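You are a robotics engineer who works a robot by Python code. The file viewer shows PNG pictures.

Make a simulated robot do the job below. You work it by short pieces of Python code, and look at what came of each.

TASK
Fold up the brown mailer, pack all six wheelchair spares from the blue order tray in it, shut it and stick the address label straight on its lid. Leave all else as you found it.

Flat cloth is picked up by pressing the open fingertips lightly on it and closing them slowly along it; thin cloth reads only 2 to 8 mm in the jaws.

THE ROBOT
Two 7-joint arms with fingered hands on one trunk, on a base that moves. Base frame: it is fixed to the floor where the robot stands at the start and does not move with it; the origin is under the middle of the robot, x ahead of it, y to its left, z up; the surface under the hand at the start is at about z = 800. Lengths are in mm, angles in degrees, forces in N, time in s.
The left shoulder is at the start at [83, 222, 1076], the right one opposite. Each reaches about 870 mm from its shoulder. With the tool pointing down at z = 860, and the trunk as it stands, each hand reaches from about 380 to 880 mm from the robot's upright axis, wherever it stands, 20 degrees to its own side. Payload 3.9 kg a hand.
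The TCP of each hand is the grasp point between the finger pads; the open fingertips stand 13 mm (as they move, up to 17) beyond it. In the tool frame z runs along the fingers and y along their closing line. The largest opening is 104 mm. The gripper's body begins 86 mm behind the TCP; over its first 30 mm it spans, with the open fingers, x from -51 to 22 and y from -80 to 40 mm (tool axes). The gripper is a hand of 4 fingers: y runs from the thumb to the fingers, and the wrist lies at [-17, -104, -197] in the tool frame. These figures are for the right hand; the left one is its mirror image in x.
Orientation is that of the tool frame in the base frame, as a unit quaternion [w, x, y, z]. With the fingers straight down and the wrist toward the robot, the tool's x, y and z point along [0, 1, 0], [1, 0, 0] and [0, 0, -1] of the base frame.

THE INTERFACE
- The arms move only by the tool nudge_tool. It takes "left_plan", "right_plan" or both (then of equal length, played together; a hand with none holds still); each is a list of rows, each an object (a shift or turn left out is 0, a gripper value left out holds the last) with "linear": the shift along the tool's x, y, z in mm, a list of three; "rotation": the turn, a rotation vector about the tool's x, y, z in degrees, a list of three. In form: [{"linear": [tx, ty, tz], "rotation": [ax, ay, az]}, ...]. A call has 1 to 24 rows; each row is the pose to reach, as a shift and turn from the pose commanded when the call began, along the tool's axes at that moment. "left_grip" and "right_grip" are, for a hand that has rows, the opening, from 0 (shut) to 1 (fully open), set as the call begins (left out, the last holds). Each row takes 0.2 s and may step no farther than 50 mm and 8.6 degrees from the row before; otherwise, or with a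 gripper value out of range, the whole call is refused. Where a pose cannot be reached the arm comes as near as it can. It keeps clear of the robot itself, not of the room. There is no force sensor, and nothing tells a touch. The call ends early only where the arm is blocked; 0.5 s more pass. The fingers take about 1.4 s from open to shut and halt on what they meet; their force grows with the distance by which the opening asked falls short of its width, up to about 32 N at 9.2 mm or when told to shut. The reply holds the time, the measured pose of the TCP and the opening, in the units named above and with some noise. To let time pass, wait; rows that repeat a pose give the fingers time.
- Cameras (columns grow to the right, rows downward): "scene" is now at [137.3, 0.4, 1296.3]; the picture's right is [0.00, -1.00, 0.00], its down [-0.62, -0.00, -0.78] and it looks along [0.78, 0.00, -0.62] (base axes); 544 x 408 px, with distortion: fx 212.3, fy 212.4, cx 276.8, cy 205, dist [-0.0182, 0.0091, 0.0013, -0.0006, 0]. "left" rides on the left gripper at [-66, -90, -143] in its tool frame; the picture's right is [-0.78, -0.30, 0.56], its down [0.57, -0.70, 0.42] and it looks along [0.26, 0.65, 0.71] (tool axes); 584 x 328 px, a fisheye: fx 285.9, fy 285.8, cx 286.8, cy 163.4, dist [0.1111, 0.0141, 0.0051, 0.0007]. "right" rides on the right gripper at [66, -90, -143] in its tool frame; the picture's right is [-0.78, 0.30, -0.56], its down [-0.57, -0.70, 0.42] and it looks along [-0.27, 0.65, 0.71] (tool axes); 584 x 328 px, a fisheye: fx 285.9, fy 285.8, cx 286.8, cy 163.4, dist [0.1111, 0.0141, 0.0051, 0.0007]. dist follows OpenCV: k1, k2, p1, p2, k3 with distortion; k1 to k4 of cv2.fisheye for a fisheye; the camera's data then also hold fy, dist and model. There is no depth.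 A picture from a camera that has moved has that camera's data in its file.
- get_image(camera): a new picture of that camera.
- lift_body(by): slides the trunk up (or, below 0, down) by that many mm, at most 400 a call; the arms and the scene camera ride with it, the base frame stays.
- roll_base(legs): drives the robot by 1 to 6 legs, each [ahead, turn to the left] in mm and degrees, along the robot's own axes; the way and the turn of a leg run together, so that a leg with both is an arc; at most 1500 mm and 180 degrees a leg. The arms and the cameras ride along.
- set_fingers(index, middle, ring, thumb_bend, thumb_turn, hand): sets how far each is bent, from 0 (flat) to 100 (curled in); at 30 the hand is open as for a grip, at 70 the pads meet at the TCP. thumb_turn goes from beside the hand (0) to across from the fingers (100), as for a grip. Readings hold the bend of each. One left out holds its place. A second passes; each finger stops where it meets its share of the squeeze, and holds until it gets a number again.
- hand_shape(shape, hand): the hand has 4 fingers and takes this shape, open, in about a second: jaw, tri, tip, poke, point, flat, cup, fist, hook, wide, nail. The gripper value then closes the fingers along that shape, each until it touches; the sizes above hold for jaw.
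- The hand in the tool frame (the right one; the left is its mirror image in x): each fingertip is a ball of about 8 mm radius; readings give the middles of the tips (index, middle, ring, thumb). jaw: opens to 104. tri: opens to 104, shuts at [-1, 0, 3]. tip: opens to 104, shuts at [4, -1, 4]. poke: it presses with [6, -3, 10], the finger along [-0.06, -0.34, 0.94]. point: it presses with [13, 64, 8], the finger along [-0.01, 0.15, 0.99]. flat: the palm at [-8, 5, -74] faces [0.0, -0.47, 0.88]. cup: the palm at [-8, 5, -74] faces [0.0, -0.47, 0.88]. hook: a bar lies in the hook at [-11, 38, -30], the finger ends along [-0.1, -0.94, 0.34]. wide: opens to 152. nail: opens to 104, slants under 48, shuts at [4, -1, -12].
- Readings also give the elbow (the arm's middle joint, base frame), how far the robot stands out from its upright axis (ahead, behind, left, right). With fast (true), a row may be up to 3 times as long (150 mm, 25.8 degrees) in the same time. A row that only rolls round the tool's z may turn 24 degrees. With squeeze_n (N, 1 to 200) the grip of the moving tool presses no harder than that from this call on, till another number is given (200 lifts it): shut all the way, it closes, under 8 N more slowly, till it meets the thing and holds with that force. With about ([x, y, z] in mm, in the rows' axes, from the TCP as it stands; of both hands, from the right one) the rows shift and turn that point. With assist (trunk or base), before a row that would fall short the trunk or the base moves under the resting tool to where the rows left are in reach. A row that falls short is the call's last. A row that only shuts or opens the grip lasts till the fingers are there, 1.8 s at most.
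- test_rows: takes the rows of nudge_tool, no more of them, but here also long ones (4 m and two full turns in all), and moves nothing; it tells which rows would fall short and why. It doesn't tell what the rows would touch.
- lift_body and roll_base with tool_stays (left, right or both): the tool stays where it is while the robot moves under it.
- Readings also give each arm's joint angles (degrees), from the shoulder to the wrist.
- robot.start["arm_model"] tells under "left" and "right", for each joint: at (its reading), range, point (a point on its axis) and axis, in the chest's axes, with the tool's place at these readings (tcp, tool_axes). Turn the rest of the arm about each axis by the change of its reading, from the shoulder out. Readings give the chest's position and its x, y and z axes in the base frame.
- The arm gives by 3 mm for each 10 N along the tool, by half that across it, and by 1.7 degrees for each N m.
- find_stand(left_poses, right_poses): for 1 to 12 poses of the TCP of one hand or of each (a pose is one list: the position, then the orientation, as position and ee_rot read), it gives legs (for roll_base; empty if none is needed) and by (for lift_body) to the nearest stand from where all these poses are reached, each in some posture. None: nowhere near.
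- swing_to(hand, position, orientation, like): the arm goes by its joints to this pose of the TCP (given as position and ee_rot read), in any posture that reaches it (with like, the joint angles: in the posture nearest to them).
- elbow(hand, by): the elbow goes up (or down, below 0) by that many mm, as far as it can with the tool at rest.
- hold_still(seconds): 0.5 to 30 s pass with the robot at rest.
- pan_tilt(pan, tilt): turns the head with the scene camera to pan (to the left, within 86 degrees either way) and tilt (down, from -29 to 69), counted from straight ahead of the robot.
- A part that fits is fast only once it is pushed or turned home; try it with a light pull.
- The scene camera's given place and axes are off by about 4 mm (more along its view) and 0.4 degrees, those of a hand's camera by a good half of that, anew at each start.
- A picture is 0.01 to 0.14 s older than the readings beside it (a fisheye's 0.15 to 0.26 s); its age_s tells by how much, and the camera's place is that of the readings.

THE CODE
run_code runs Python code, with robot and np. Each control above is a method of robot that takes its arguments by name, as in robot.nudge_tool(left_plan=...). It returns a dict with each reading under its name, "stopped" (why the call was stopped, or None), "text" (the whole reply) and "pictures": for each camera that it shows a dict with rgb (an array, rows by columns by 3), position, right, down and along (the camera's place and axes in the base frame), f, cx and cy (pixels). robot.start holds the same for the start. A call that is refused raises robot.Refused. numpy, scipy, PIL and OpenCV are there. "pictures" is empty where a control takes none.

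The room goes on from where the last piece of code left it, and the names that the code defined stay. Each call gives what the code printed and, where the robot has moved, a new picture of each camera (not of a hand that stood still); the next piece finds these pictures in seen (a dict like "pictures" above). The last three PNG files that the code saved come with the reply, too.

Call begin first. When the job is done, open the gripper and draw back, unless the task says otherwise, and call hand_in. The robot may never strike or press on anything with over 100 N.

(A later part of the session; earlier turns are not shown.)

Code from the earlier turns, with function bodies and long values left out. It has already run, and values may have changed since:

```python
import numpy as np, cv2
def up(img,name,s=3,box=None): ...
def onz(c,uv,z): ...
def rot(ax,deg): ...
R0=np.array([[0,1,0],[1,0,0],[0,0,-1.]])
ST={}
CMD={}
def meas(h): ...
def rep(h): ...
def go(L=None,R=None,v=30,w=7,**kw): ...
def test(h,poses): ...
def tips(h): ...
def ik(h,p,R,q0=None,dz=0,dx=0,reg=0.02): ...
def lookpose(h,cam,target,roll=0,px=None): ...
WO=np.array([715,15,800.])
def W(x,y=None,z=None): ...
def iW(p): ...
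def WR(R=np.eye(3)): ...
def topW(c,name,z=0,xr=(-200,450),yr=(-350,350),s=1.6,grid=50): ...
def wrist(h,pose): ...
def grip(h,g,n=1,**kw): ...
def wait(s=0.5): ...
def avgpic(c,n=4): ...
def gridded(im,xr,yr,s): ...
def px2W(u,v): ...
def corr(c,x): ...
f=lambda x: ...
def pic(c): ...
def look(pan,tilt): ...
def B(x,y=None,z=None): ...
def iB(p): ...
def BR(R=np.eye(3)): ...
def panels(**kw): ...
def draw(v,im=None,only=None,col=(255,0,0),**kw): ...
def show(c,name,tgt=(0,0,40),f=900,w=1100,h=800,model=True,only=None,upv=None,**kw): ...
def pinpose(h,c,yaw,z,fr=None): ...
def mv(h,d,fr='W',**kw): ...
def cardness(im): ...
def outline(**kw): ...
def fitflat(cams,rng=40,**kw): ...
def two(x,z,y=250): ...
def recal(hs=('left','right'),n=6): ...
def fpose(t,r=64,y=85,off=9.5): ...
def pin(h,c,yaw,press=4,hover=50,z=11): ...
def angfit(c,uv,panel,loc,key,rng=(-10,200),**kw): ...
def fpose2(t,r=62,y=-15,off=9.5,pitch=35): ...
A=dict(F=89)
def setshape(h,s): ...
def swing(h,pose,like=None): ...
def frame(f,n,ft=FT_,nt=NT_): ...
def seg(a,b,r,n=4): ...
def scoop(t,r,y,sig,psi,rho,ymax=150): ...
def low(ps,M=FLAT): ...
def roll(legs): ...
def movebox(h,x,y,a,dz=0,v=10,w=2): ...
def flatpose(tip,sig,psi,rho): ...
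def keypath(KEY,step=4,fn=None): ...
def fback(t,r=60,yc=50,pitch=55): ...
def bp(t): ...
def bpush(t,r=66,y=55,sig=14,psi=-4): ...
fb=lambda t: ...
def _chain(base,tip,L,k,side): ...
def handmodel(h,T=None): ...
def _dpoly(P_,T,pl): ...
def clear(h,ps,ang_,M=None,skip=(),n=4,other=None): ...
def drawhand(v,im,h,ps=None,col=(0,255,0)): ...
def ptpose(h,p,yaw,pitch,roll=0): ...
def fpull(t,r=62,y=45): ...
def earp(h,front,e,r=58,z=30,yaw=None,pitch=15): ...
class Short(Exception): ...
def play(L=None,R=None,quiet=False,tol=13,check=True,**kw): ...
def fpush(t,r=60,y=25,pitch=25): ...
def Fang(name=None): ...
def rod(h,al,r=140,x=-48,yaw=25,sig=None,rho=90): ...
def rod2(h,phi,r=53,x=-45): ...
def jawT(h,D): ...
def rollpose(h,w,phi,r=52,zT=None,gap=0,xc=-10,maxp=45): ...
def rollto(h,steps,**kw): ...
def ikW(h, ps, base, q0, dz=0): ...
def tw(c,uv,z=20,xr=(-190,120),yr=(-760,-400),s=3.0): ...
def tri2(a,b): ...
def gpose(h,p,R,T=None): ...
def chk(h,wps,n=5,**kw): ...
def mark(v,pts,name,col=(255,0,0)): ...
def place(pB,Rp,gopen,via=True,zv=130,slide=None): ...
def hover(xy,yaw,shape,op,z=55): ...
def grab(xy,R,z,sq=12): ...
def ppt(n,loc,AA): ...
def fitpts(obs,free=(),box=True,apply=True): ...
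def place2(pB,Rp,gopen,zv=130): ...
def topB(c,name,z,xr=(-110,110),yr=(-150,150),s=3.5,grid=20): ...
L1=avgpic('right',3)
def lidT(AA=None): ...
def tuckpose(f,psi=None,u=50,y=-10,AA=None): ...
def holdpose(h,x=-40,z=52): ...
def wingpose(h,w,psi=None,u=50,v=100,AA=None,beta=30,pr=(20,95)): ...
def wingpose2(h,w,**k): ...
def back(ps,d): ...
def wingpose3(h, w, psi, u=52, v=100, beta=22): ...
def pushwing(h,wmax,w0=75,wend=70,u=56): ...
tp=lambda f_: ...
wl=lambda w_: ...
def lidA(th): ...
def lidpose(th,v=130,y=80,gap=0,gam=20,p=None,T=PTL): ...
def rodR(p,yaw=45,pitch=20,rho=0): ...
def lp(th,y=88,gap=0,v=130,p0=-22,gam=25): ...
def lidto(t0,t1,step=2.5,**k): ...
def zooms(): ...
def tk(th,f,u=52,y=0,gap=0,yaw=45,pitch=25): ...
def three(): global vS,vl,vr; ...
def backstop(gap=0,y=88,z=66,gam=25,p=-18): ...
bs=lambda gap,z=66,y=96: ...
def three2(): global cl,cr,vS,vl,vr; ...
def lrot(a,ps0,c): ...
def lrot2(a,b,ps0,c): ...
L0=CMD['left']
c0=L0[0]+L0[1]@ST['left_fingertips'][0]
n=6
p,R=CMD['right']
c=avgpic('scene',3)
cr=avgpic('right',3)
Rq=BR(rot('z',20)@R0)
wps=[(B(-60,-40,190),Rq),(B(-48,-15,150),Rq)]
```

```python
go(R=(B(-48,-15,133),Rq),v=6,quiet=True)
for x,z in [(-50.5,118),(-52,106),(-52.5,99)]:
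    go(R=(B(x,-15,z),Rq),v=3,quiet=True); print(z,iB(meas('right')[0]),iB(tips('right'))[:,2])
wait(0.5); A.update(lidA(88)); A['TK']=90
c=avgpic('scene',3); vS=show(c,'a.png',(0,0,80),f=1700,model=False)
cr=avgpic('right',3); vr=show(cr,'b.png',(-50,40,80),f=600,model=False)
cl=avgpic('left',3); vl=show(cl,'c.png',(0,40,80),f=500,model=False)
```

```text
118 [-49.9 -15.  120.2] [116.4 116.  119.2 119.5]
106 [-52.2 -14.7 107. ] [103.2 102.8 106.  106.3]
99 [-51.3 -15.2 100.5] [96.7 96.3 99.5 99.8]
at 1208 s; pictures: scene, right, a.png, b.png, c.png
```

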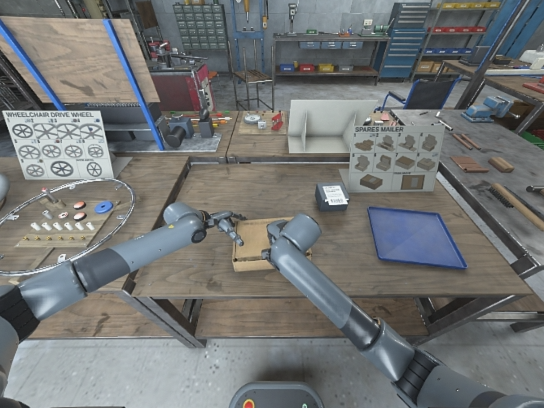

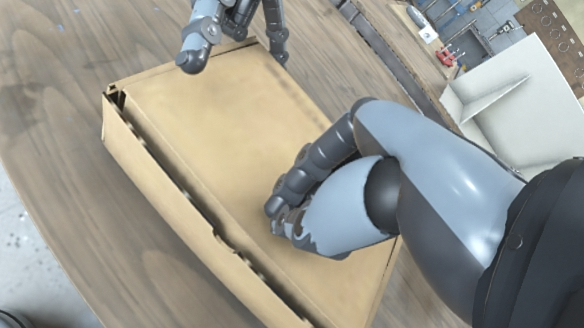

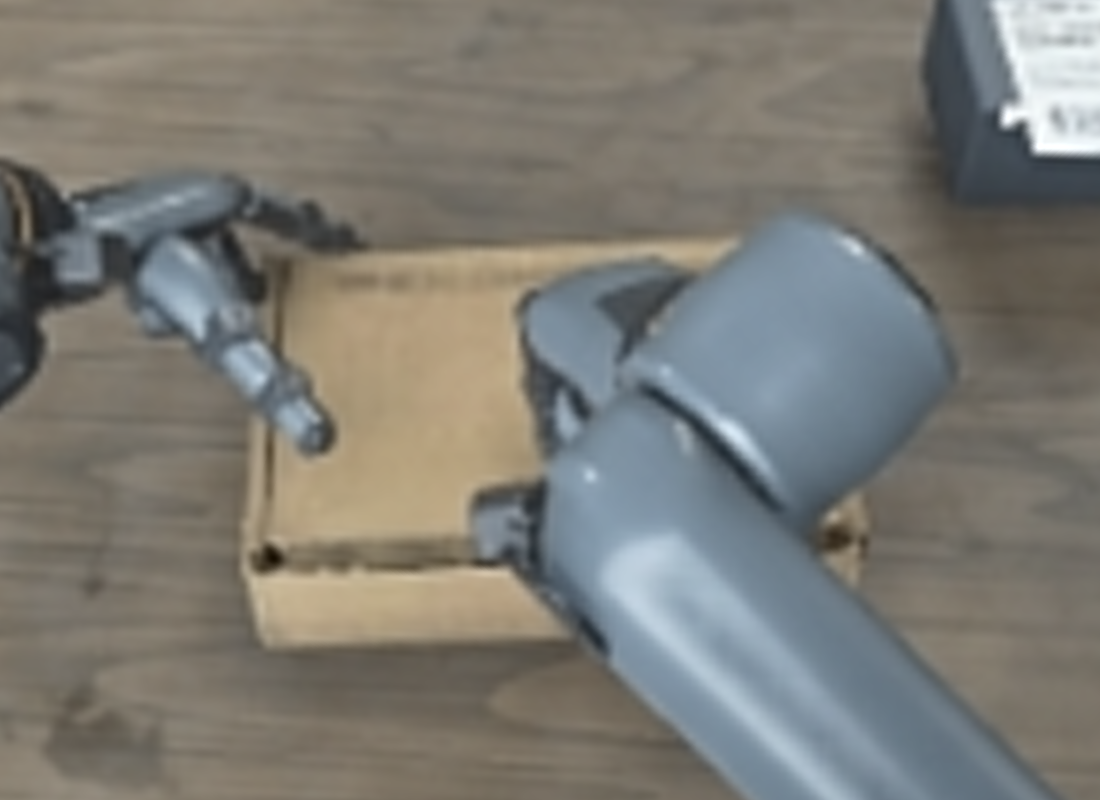

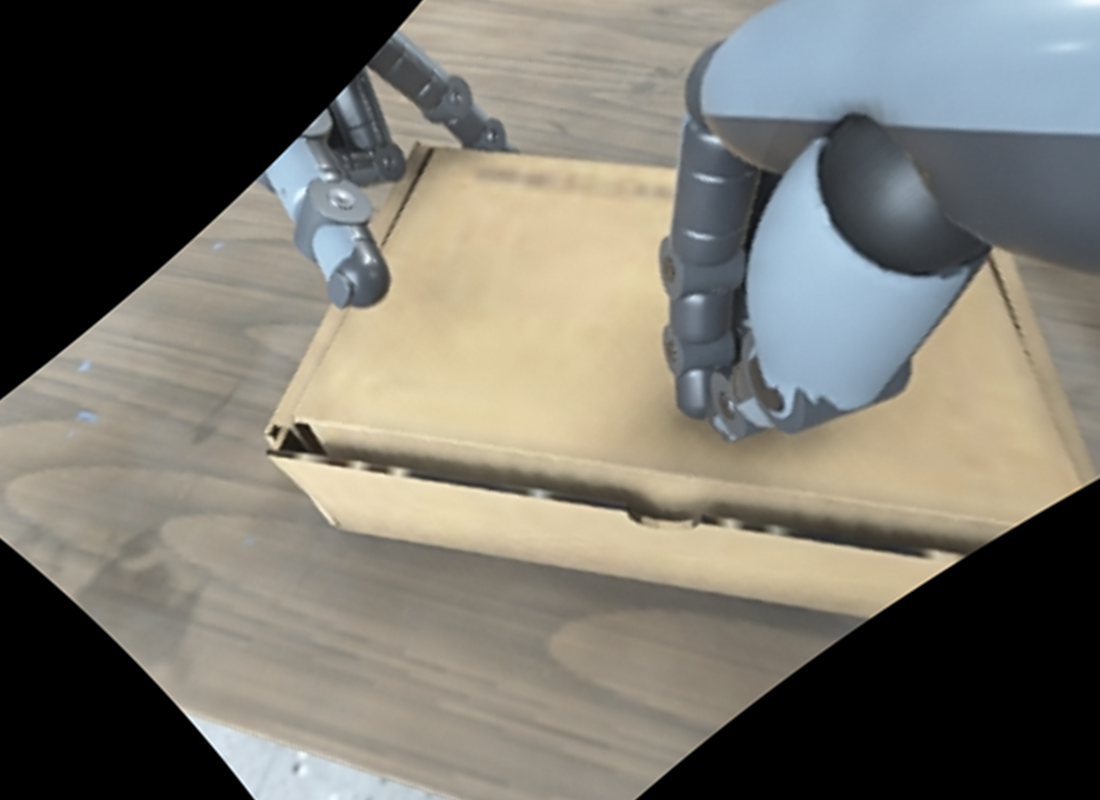

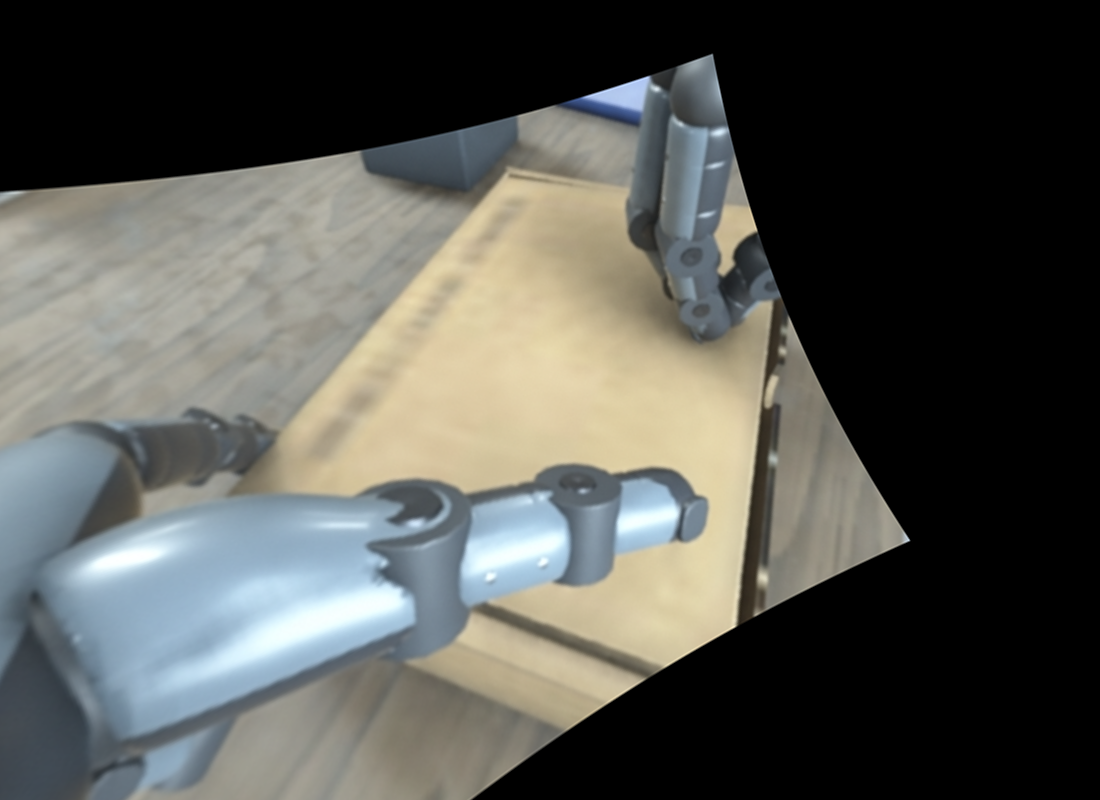

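```python
p,R=CMD['left']
go(L=(p+BR()@[10,5,5],R),v=5,quiet=True); go(L=(p+BR()@[10,90,70],R),v=15)
for z in (96,93,91):
    go(R=(B(-52.5,-15,z),Rq),v=1.5,quiet=True); print(z,iB(meas('right')[0]),iB(tips('right'))[:,2])
wait(2.0)
cr=avgpic('right',3); vr=show(cr,'b.png',(-50,70,80),f=900,model=False)
cl=avgpic('left',3); vl=show(cl,'c.png',(0,40,80),f=700,model=False)
```

```text
L p=[632.3 200.9 931.2] err=[-0.5  0.1 -0.6] aerr=0.4 w=137.6 j=[32, 70, -46, 102, 85, -39, 24]
96 [-51.6 -16.4  97.1] [93.3 92.9 96.1 96.4]
93 [-52.2 -15.6  94. ] [90.2 89.8 93.  93.3]
91 [-52.5 -13.8  92. ] [88.2 87.8 91.  91.3]
at 1216 s; pictures: scene, right, left, b.png, c.png
```

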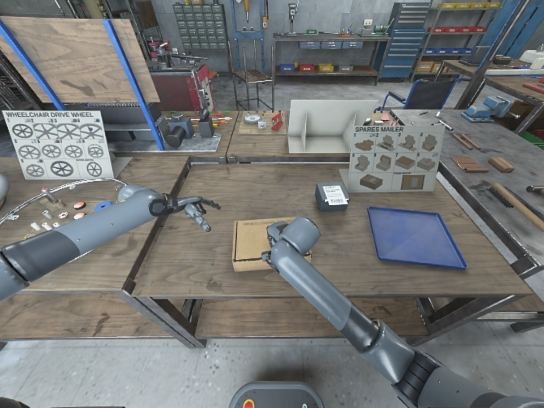

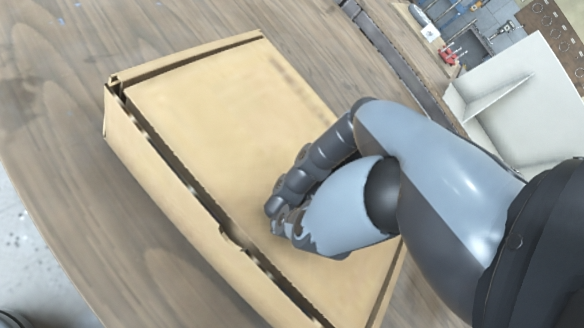

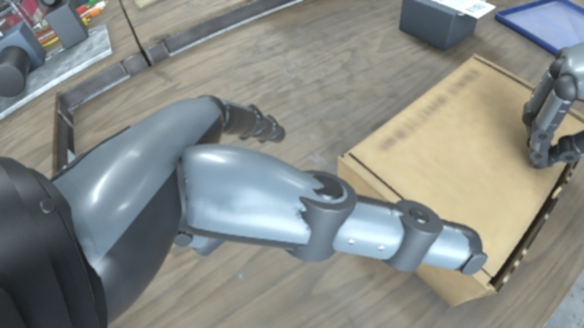

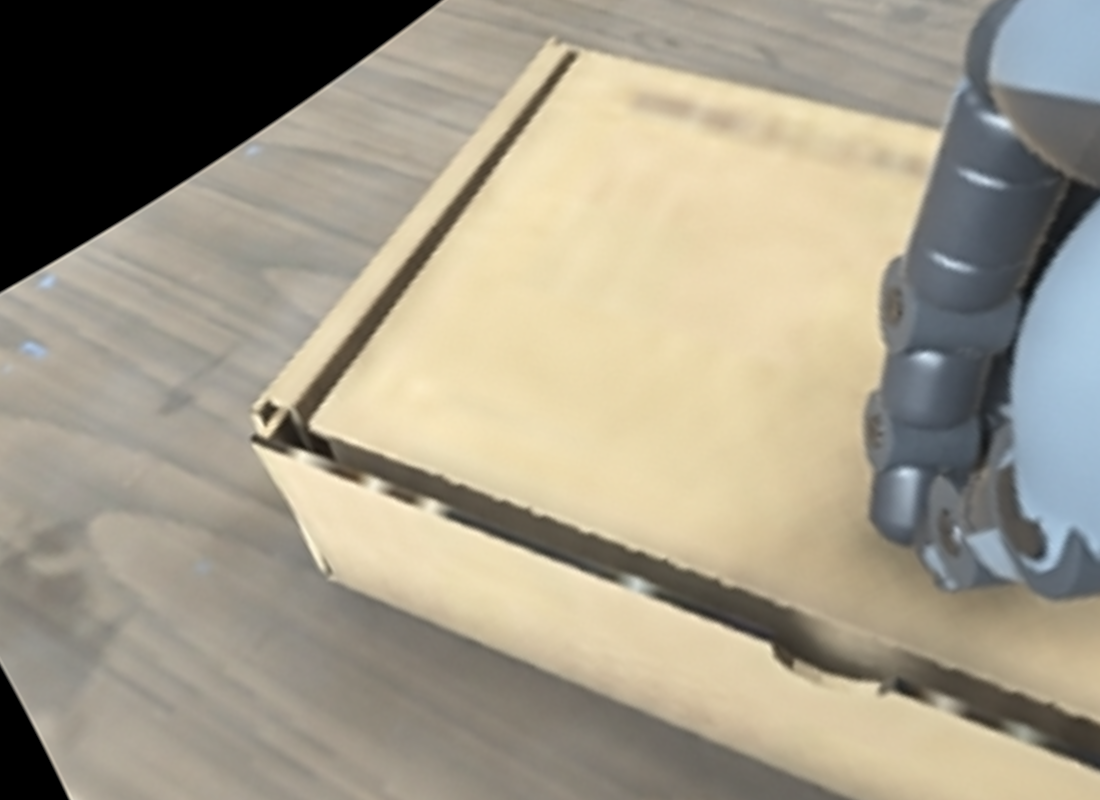

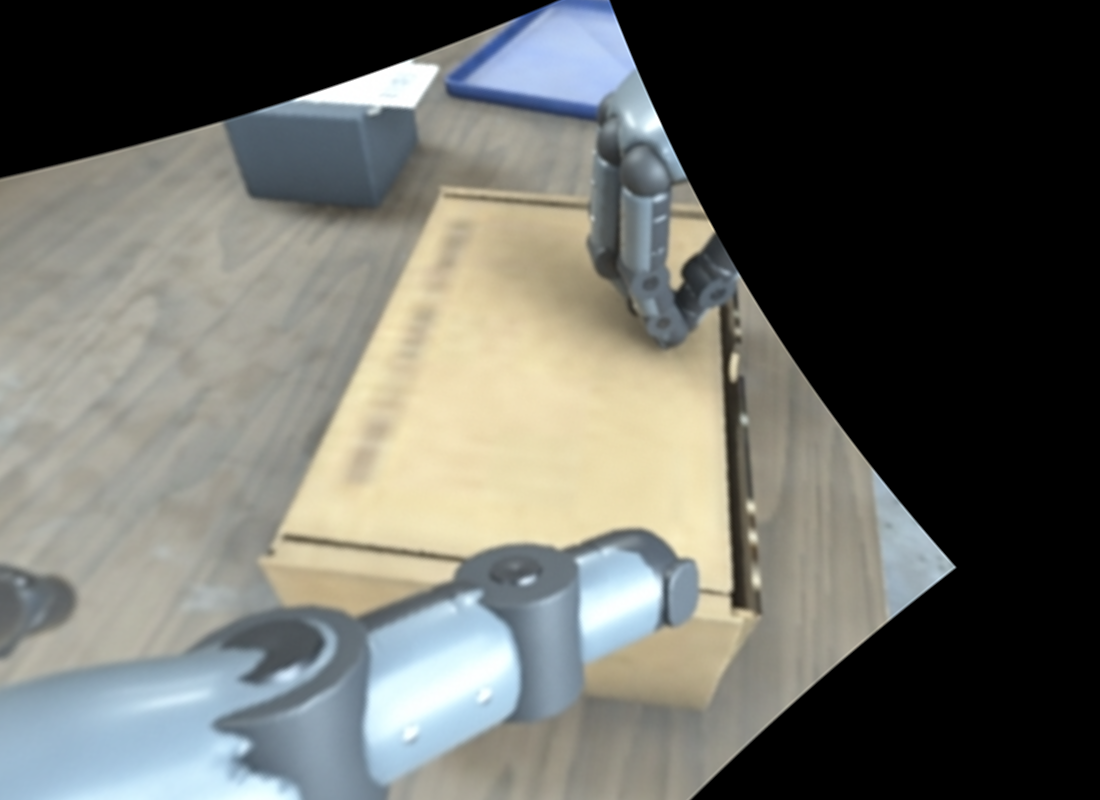

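```python
go(R=(B(-52.5,-15,89.5),Rq),v=1.5,quiet=True); print(iB(meas('right')[0]))
wait(15.0); print(iB(meas('right')[0]))
go(R=(B(-52.5,-15,102),Rq),v=1.5,quiet=True); go(R=(B(-55,-15,125),Rq),v=5); wait(3.0)
cr=avgpic('right',3); vr=show(cr,'b.png',(-50,70,80),f=900,model=False)
cl=avgpic('left',3); vl=show(cl,'c.png',(0,40,80),f=700,model=False)
```

```text
[-52.2 -15.7  90.9]
[-52.2 -15.7  90.6]
R p=[598.3 -46.5 925.4] err=[ 0.6 -0.6  0.4] aerr=0.3 w=0.0 j=[15, 12, -41, 112, 4, -80, 27]
at 1238 s; pictures: scene, right, b.png, c.png
```

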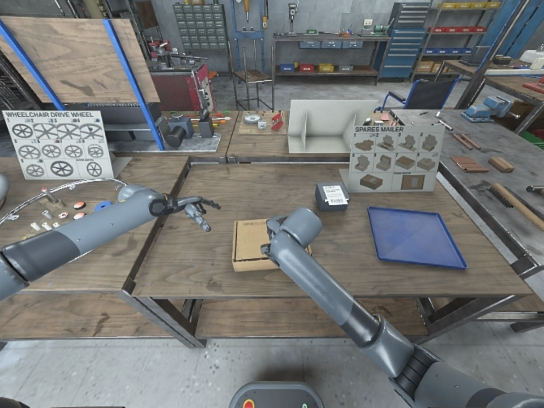

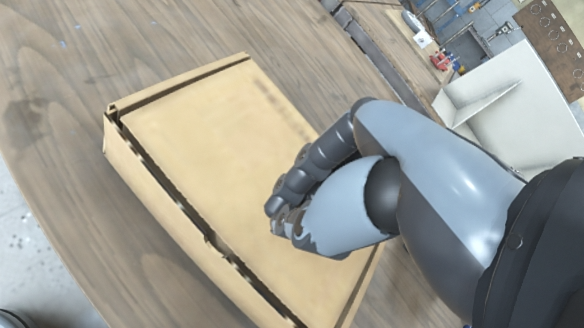

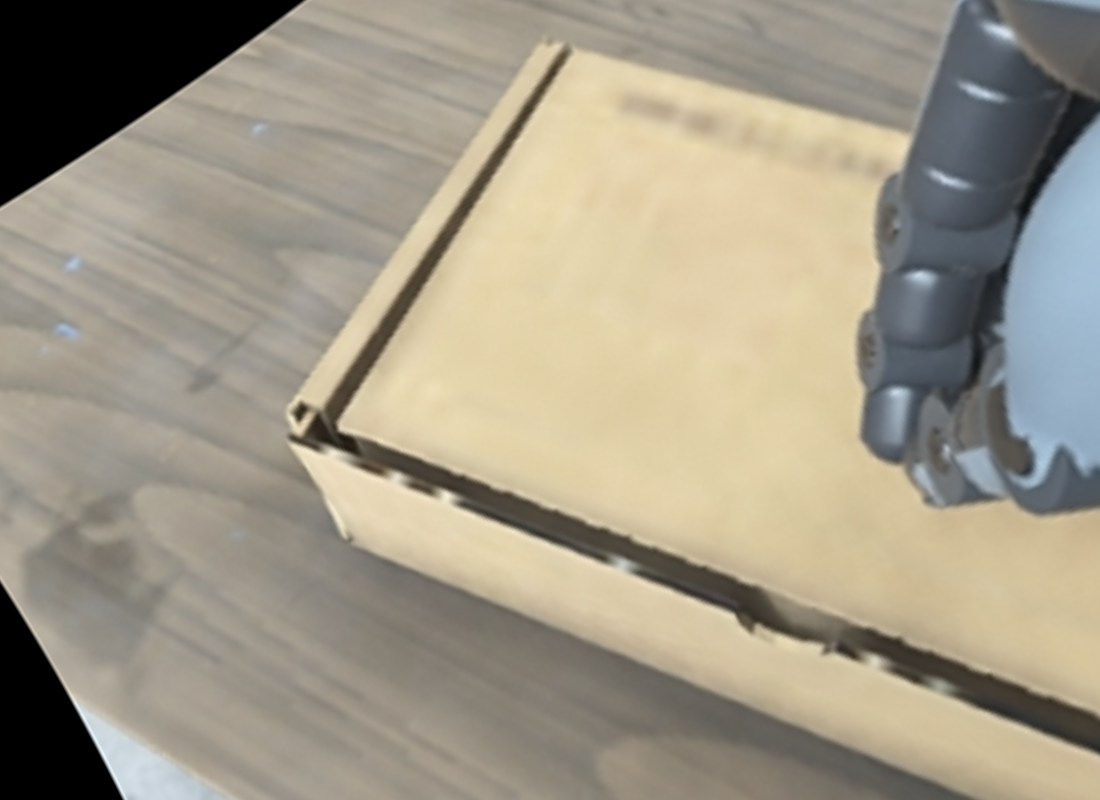

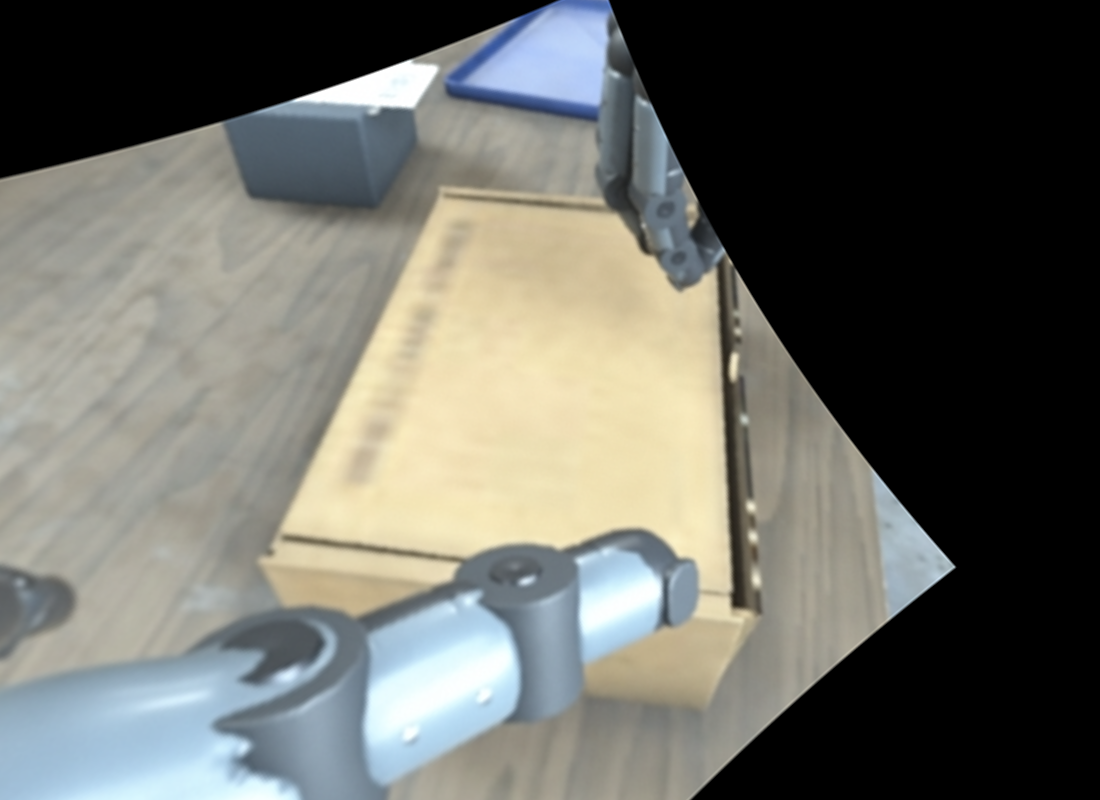

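```python
print(rep('left')); print(rep('right')); print({k:ST[k] for k in ST if k not in('text','pictures')})
s=avgpic('scene',3); up(s['rgb'],'s0.png',2)
s2=look(-25,40); up(s2['rgb'],'s1.png',2)
up(L1['rgb'],'l1.png',2)
```

```text
L p=[632.7 200.5 931.1] err=[-0.1 -0.3 -0.7] aerr=0.4 w=137.6 j=[32, 70, -46, 102, 85, -40, 24]
R p=[598.3 -46.6 925.2] err=[ 0.6 -0.7  0.2] aerr=0.3 w=0.0 j=[15, 12, -41, 112, 4, -80, 27]
{'stopped': None, 't': 1237.5, 'left_position': [632.7, 200.5, 931.1], 'left_ee_rot': [0.136, 0.701, 0.675, -0.188], 'left_grip_width': 137.6, 'left_shape': 'fingers', 'left_bend': [23.0, 100.0, 100.0, 11.0, 48.0], 'left_fingertips': [[-13.2, 70.4, -3.3], [11.1, -6.5, -55.7], [30.1, -9.8, -61.1], [-70.4, -68.9, -28.1]], 'left_joint angles': [32.2, 69.9, -46.1, 101.7, 84.8, -39.5, 24.0], 'left_elbow': [206.2, 360.6, 1188.1], 'right_position': [598.3, -46.6, 925.2], 'right_ee_rot': [-0.001, 0.472, 0.882, 0.0], 'right_grip_width': 0.0, 'right_shape': 'jaw', 'right_bend': [70.0, 71.0, 71.0, 70.0, 100.0], 'right_fingertips': [[7.3, 6.9, 3.8], [-10.7, 3.9, 4.2], [-29.5, 5.1, 0.9], [0.3, -0.1, 0.7]], 'right_joint angles': [14.7, 12.5, -40.9, 112.1, 3.8, -80.1, 26.8], 'right_elbow': [310.9, -368.9, 994.7], 'trunk travel left (down, up)': [-720.0, 220.0], 'robot x, y, heading': [98.9, -143.2, 10.7], 'stands out': [666.0, 243.0, 547.0, 330.0], 'chest position': [97.0, -143.2, 1266.9], 'chest axes': [[0.9824, 0.1868, -0.0001], [-0.1868, 0.9824, -0.0001], [0.0001, 0.0001, 1.0]], 'head pan, tilt': [0.0, 45.0], 'arm_model': {'left': {'at': [37.78, 48.59, -16.11, 141.35, 48.45, -115.1, 58.64], 'range': [[-66.0, 170.0], [-23.0, 147.0], [-147.0, 147.0], [2.0, 144.0], [-164.0, 164.0], [-115.0, 115.0], [-172.0, 172.0]], 'point': [[69.8, 153.6, 0.1], [82.4, 221.8, 4.2], [127.8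, 282.3, -38.3], [258.9, 412.5, -126.2], [301.6, 332.6, -58.5], [371.6, 185.4, 117.4], [404.7, 185.4, 73.5]], 'axis': [[0.0, -0.9553, -0.2955], [0.7902, -0.1811, 0.5855], [-0.523, -0.6971, 0.4904], [0.0876, -0.6163, -0.7827], [-0.1211, 0.7733, -0.6224], [-0.6819, -0.5205, -0.514], [-0.6019, 0.0, 0.7986]], 'slides': [False, False, False, False, False, False, False], 'tcp': [476.1, 168.6, -79.2], 'tool_axes': [[0.0, 1.0, 0.0], [1.0, 0.0, 0.0001], [0.0001, 0.0, -1.0]]}, 'right': {'at': [41.84, 47.13, -1.8, 122.75, 49.65, -115.09, 37.06], 'range': [[-66.0, 170.0], [-23.0, 147.0], [-147.0, 147.0], [2.0, 144.0], [-164.0, 164.0], [-115.0, 115.0], [-172.0, 172.0]], 'point': [[69.8, -153.5, 0.1], [83.5, -221.5, 5.1], [133.7, -279.4, -35.6], [273.2, -408.0, -112.2], [335.0, -361.7, -29.6], [439.3, -284.3, 172.0], [472.4, -284.3, 128.0]], 'axis': [[0.0, -0.9553, 0.2955], [-0.7449, -0.1971, -0.6374], [0.5781, -0.6676, -0.4691], [-0.3095, -0.7114, 0.631], [0.3223, 0.5458, 0.7735], [0.4814, -0.798, 0.3625], [0.6015, -0.0001, -0.7989]], 'slides': [False, False, False, False, False, False, False], 'tcp': [543.7, -267.5, -24.6], 'tool_axes': [[0.0001, 1.0, 0.0], [1.0, -0.0001, -0.0004], [-0.0004, 0.0, -1.0]]}}, 'taken': '', "right joints allow a turn about the tool's z of": [50.0, -220.0], "left joints allow a turn about the tool's z of": [90.0, -160.0], 'right hand out of reach, approached as far as the arm can': 'row 1', 'left hand out of reach, approached as far as the arm can': "row 6 (row 6: the arm would meet the robot's body; short by 4.0 mm and 1.0 degrees)"}
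at 1239 s; pictures: scene, s0.png, s1.png, l1.png
```

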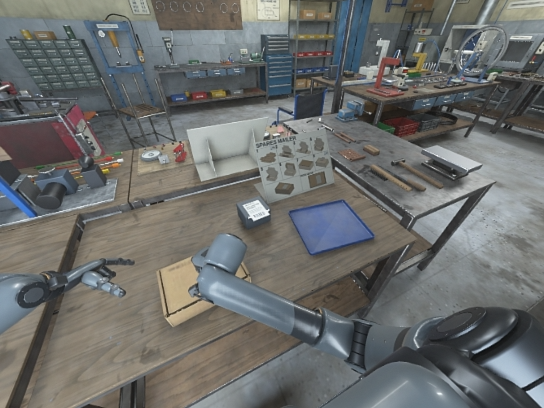

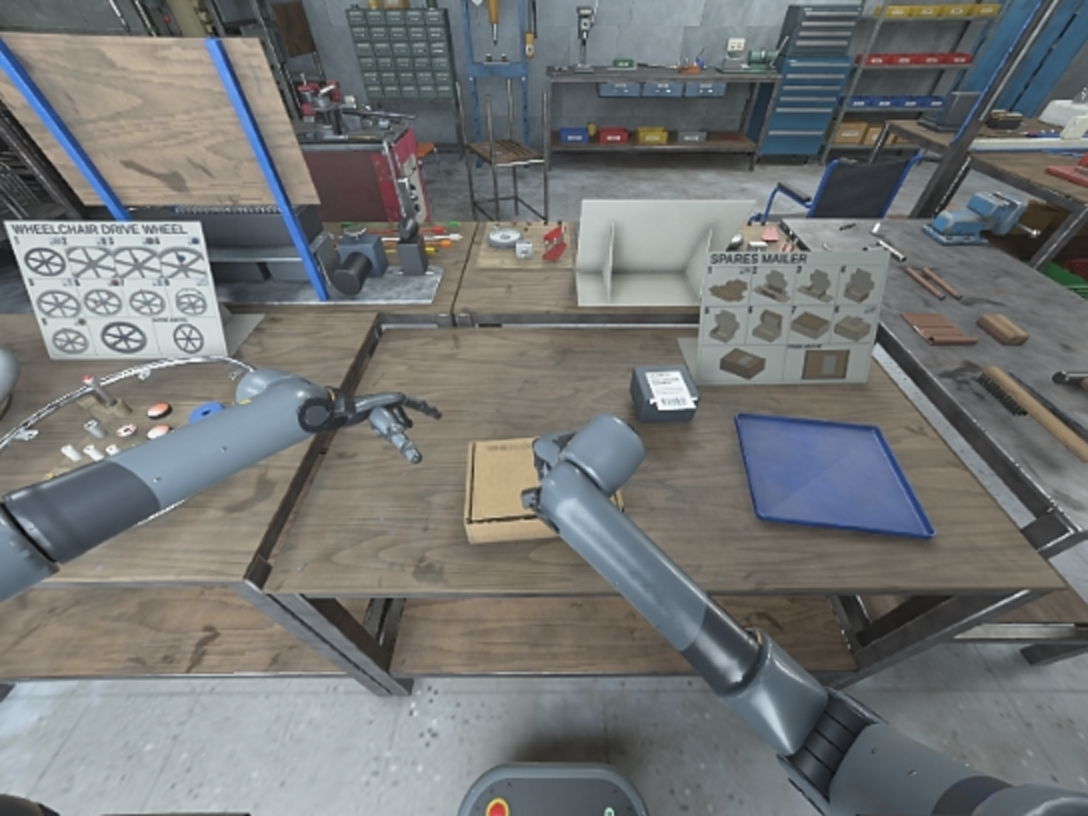

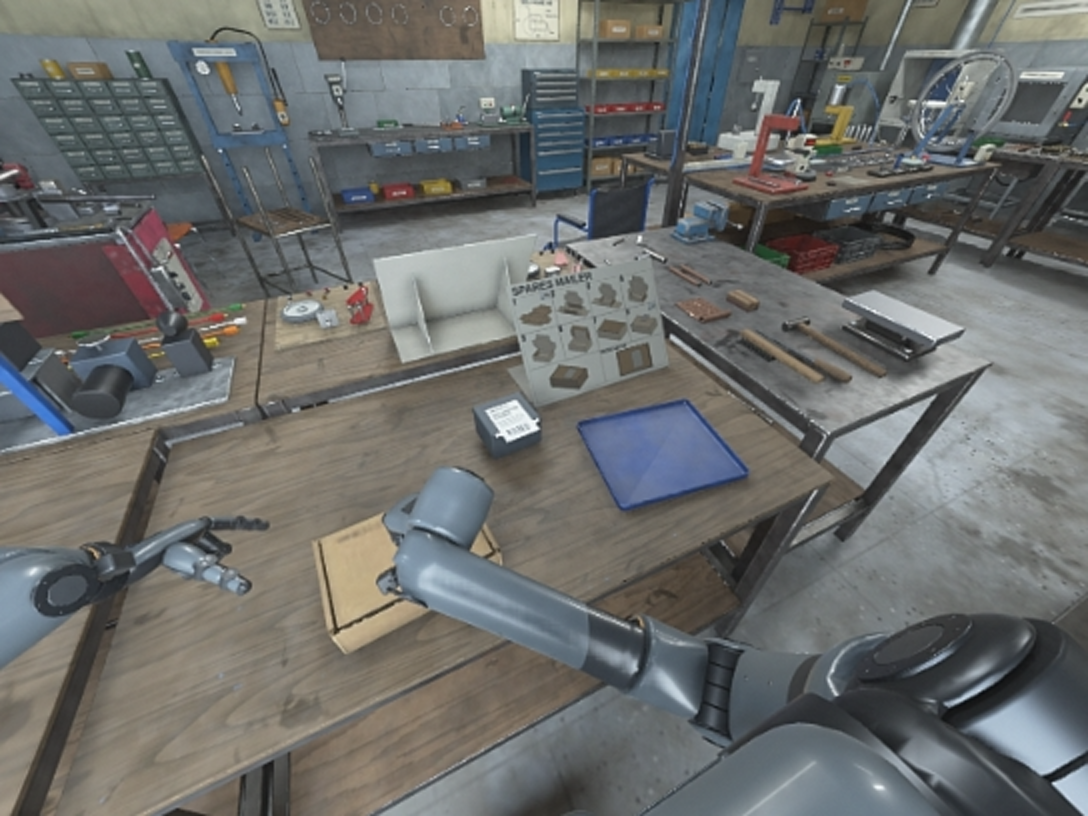

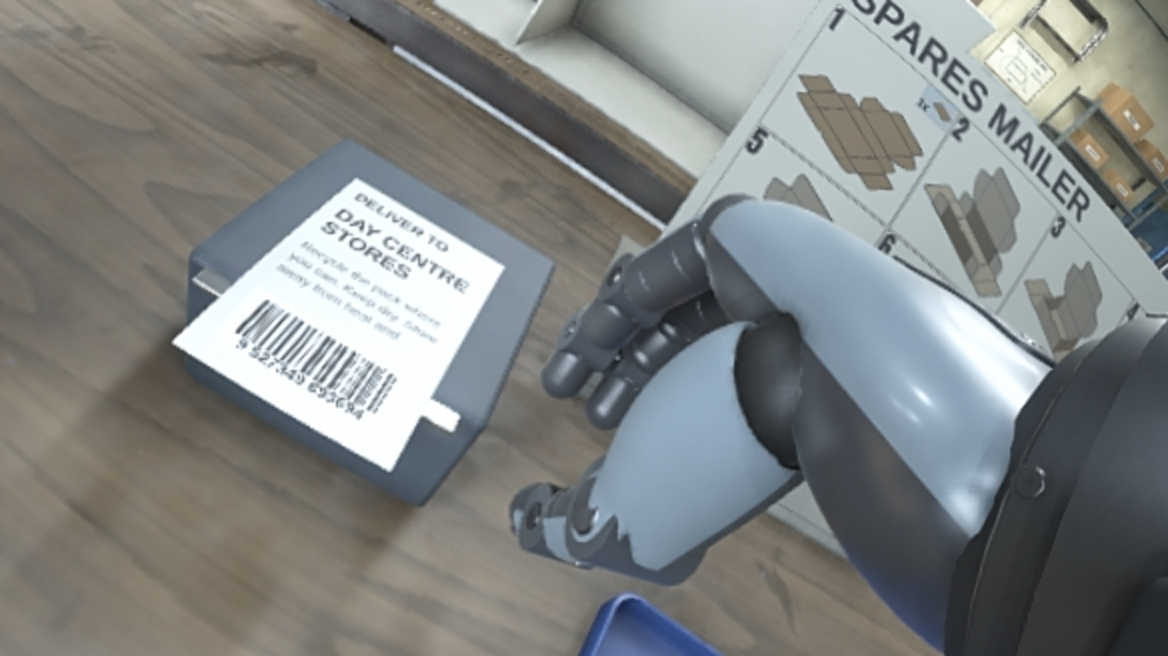

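```python
print(iW(L1['position']), L1['along']@WR(), L1['right']@WR())
uvL1={'FL':(356,178),'FR':(505,266),'NR':(391,471),'NL':(173,343)}
for z in (55,65,75,85):
    P={k:iW(onz(L1,np.array(v)/2,WO[2]+z)) for k,v in uvL1.items()}
    print(z,{k:np.round(v[:2]) for k,v in P.items()}, [round(np.linalg.norm(P[a]-P[b]),1) for a,b in (('FL','FR'),('NL','NR'),('FL','NL'),('FR','NR'))])
topW(s2,'t.png',z=65,xr=(0,300),yr=(-450,-150),s=3)
for cam,ro in [((0,-300,220),0),((30,-200,200),0),((-40,-290,160),0)]:
    ps=lookpose('right',W(*cam),W(140,-290,65),ro)
    print(cam,iW(ps[0]).round(),(WR().T@ps[1]).round(2), iW(wrist('right',ps)).round())
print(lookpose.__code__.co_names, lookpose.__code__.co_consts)
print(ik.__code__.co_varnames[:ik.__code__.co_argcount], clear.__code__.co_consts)
```

```text
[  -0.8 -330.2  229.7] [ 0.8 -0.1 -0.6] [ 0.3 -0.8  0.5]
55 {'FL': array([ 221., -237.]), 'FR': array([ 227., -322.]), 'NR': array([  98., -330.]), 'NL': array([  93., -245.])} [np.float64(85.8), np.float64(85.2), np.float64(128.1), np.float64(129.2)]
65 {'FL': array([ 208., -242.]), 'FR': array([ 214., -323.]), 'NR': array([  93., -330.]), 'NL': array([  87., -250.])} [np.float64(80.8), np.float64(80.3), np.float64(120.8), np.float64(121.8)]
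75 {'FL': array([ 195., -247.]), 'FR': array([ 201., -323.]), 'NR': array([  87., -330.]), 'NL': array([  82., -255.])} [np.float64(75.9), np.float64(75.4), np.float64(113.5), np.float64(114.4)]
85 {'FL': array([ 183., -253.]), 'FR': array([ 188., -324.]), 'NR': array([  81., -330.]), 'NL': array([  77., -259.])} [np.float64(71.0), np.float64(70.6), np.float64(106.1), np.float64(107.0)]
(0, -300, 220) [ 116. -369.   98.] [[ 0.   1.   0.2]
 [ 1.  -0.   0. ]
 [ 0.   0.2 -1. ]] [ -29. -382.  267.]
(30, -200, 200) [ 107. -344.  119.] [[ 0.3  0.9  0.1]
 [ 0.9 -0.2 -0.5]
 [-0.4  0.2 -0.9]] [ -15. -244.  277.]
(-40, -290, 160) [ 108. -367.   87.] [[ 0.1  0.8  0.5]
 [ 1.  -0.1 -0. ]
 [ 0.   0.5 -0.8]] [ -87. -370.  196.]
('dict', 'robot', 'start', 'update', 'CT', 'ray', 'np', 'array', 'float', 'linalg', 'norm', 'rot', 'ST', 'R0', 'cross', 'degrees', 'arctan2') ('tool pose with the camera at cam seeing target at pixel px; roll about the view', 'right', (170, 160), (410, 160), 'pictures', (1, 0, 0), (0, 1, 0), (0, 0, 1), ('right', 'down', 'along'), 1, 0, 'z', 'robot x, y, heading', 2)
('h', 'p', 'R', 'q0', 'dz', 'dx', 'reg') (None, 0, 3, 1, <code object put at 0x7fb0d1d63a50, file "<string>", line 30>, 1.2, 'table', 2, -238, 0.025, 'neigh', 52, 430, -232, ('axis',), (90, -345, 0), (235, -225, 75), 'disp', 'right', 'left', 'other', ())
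at 1239 s; pictures: t.png
```

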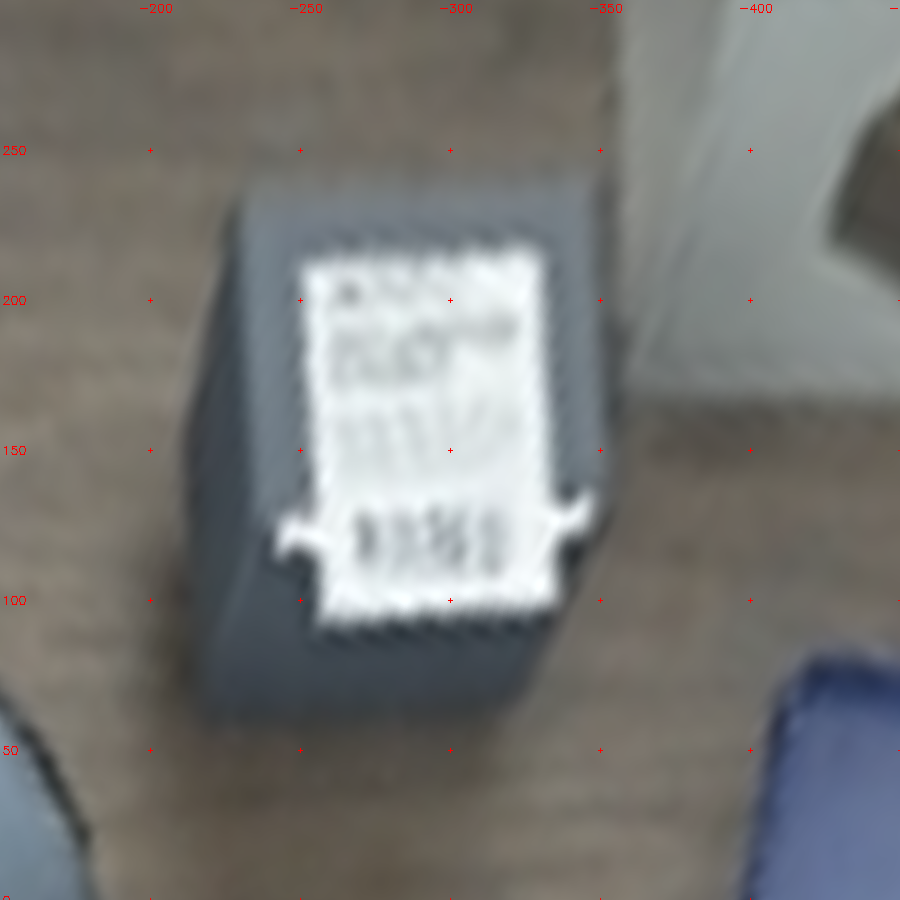

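```python
v1=lookpose('right',W(-30,-290,230),W(130,-290,65),0)
v2=lookpose('right',W(70,-110,210),W(120,-290,65),0)
cur=CMD['right']; upp=(cur[0]+[0,0,60],cur[1])
for ps in (v1,v2): print(iW(ps[0]).round(),(WR().T@ps[1]).round(2),iW(wrist('right',ps)).round(), ik('right',ps[0],ps[1],q0=ST['right_joint angles']))
print(chk('right',[upp,v1,v2]))
print(test('right',[upp,v1]))
```

```text
[  88. -367.  115.] [[ 0.1  1.   0.2]
 [ 1.  -0.1 -0. ]
 [-0.   0.3 -1. ]] [ -63. -370.  279.] (array([ 27.7,  29.9, -17.4,  74.5,  15.9, -45.3,  24.1]), 0.009581130608645226)
[  85. -286.  164.] [[ 0.4  0.9 -0.3]
 [ 0.6 -0.5 -0.7]
 [-0.7  0.1 -0.7]] [  42. -118.  305.] (array([ 67.5,   7.3, -62.6,  22.7,   9. , -84.2,  50.4]), 0.11774025243795735)
(33, 'disp', 'idxT')
every row is in reach
right fingertips at the last pose, as now bent (base frame): [[889.0, -316.0, 912.0], [889.0, -334.0, 911.0], [892.0, -353.0, 915.0], [883.0, -324.0, 913.0]]
at 1239 s; pictures: scene
```

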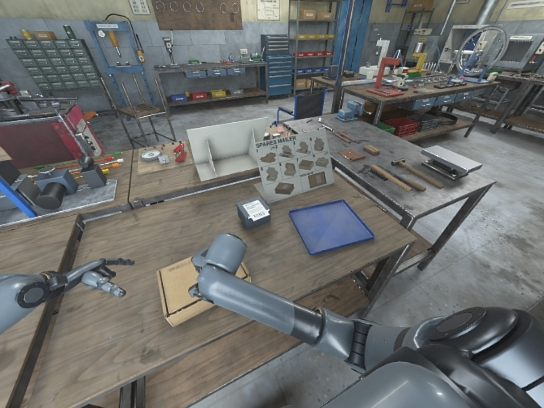

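```python
go(R=upp,v=30)
v1h=(v1[0]+[0,0,50],v1[1])
go(R=v1h,v=35); go(R=v1,v=25); wait(0.6)
D1=avgpic('right',4); up(D1['rgb'],'d1.png',2)
S1=avgpic('scene',4)
topB(S1,'tb.png',81)
```

```text
R p=[597.4 -45.6 984.4] err=[-0.3  0.3 -0.6] aerr=0.4 w=0.0 j=[20, 13, -39, 118, 7, -90, 28]
R p=[ 882.8 -325.8  964.1] err=[ 1.7 -1.8 -0.7] aerr=0.3 w=0.0 j=[29, 28, -10, 80, 16, -54, 18]
R p=[ 881.8 -324.7  915.1] err=[ 0.7 -0.7  0.3] aerr=0.3 w=0.0 j=[28, 25, -12, 74, 14, -46, 18]
at 1244 s; pictures: scene, right, d1.png, tb.png
```

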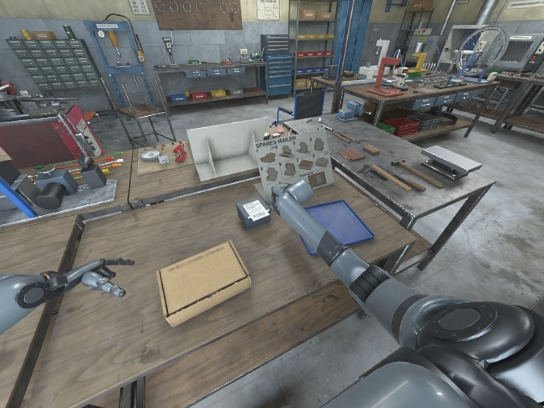

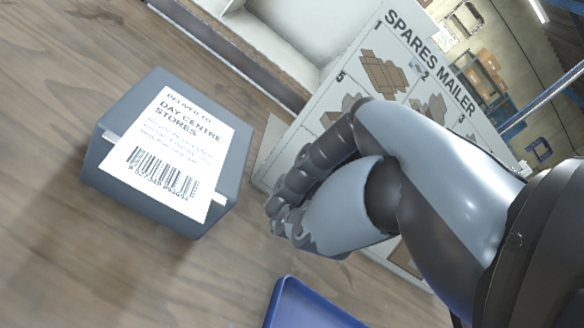

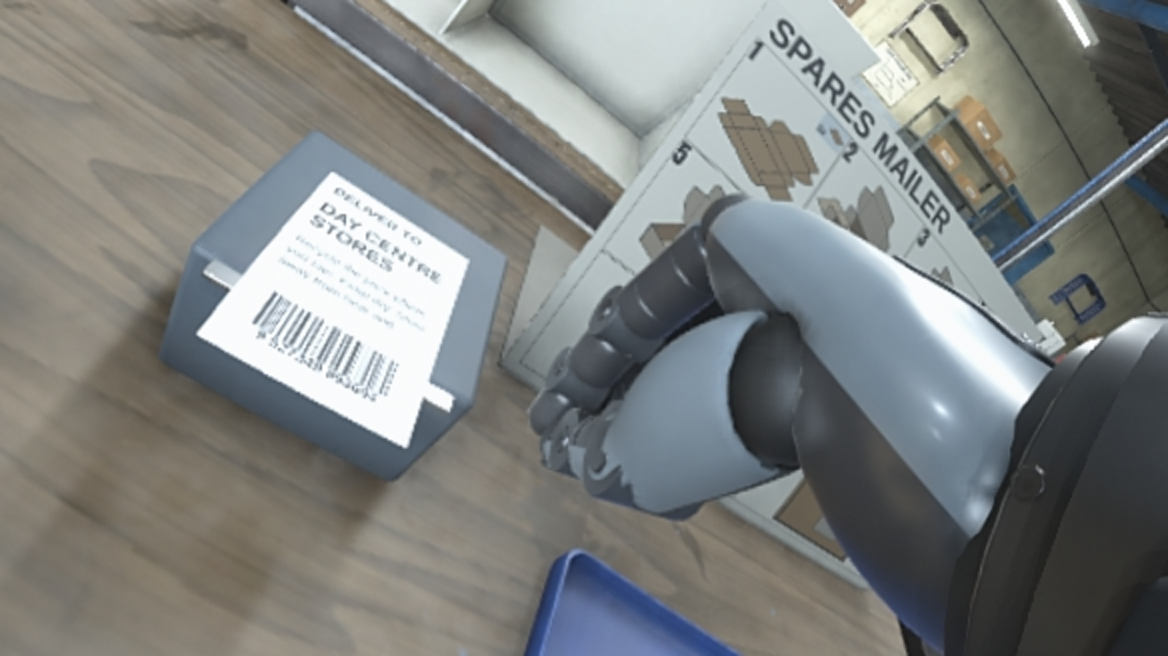

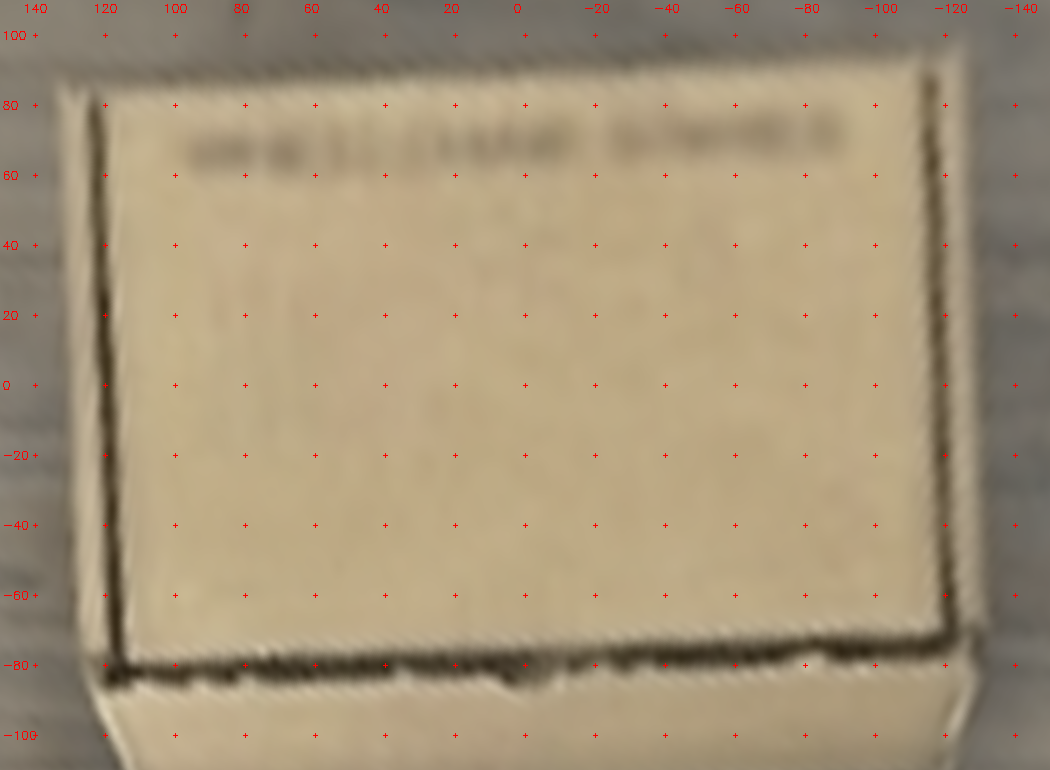

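```python
v2=lookpose('right',W(10,-130,190),W(120,-290,65),10)
print(iW(v2[0]).round(),(WR().T@v2[1]).round(2),iW(wrist('right',v2)).round(), ik('right',v2[0],v2[1],q0=ST['right_joint angles']))
mid=(v1[0]+WR()@[-20,30,40],v1[1])
c=chk('right',[mid,v2]); print(c)
if c[0]>25:
    go(R=mid,v=25); go(R=v2,v=25); wait(0.6)
    D2=avgpic('right',4); up(D2['rgb'],'d2.png',2)
```

```text
[  52. -300.  139.] [[ 0.6  0.8  0.1]
 [ 0.7 -0.4 -0.6]
 [-0.5  0.4 -0.8]] [ -52. -147.  265.] (array([ 37.3,  14.1, -34.3,  61.9, -33.5, -83.4,  60.4]), 0.01332662225731581)
(39, 'disp', 'idxT')
R p=[ 856.1 -297.2  953. ] err=[ 1.   1.9 -1.8] aerr=0.1 w=0.0 j=[25, 25, -12, 86, 11, -55, 22]
R p=[ 833.1 -267.1  939. ] err=[ 2.3 -0.6 -0.4] aerr=0.2 w=0.0 j=[36, 11, -30, 61, -38, -81, 59]
at 1247 s; pictures: scene, right, d2.png
```

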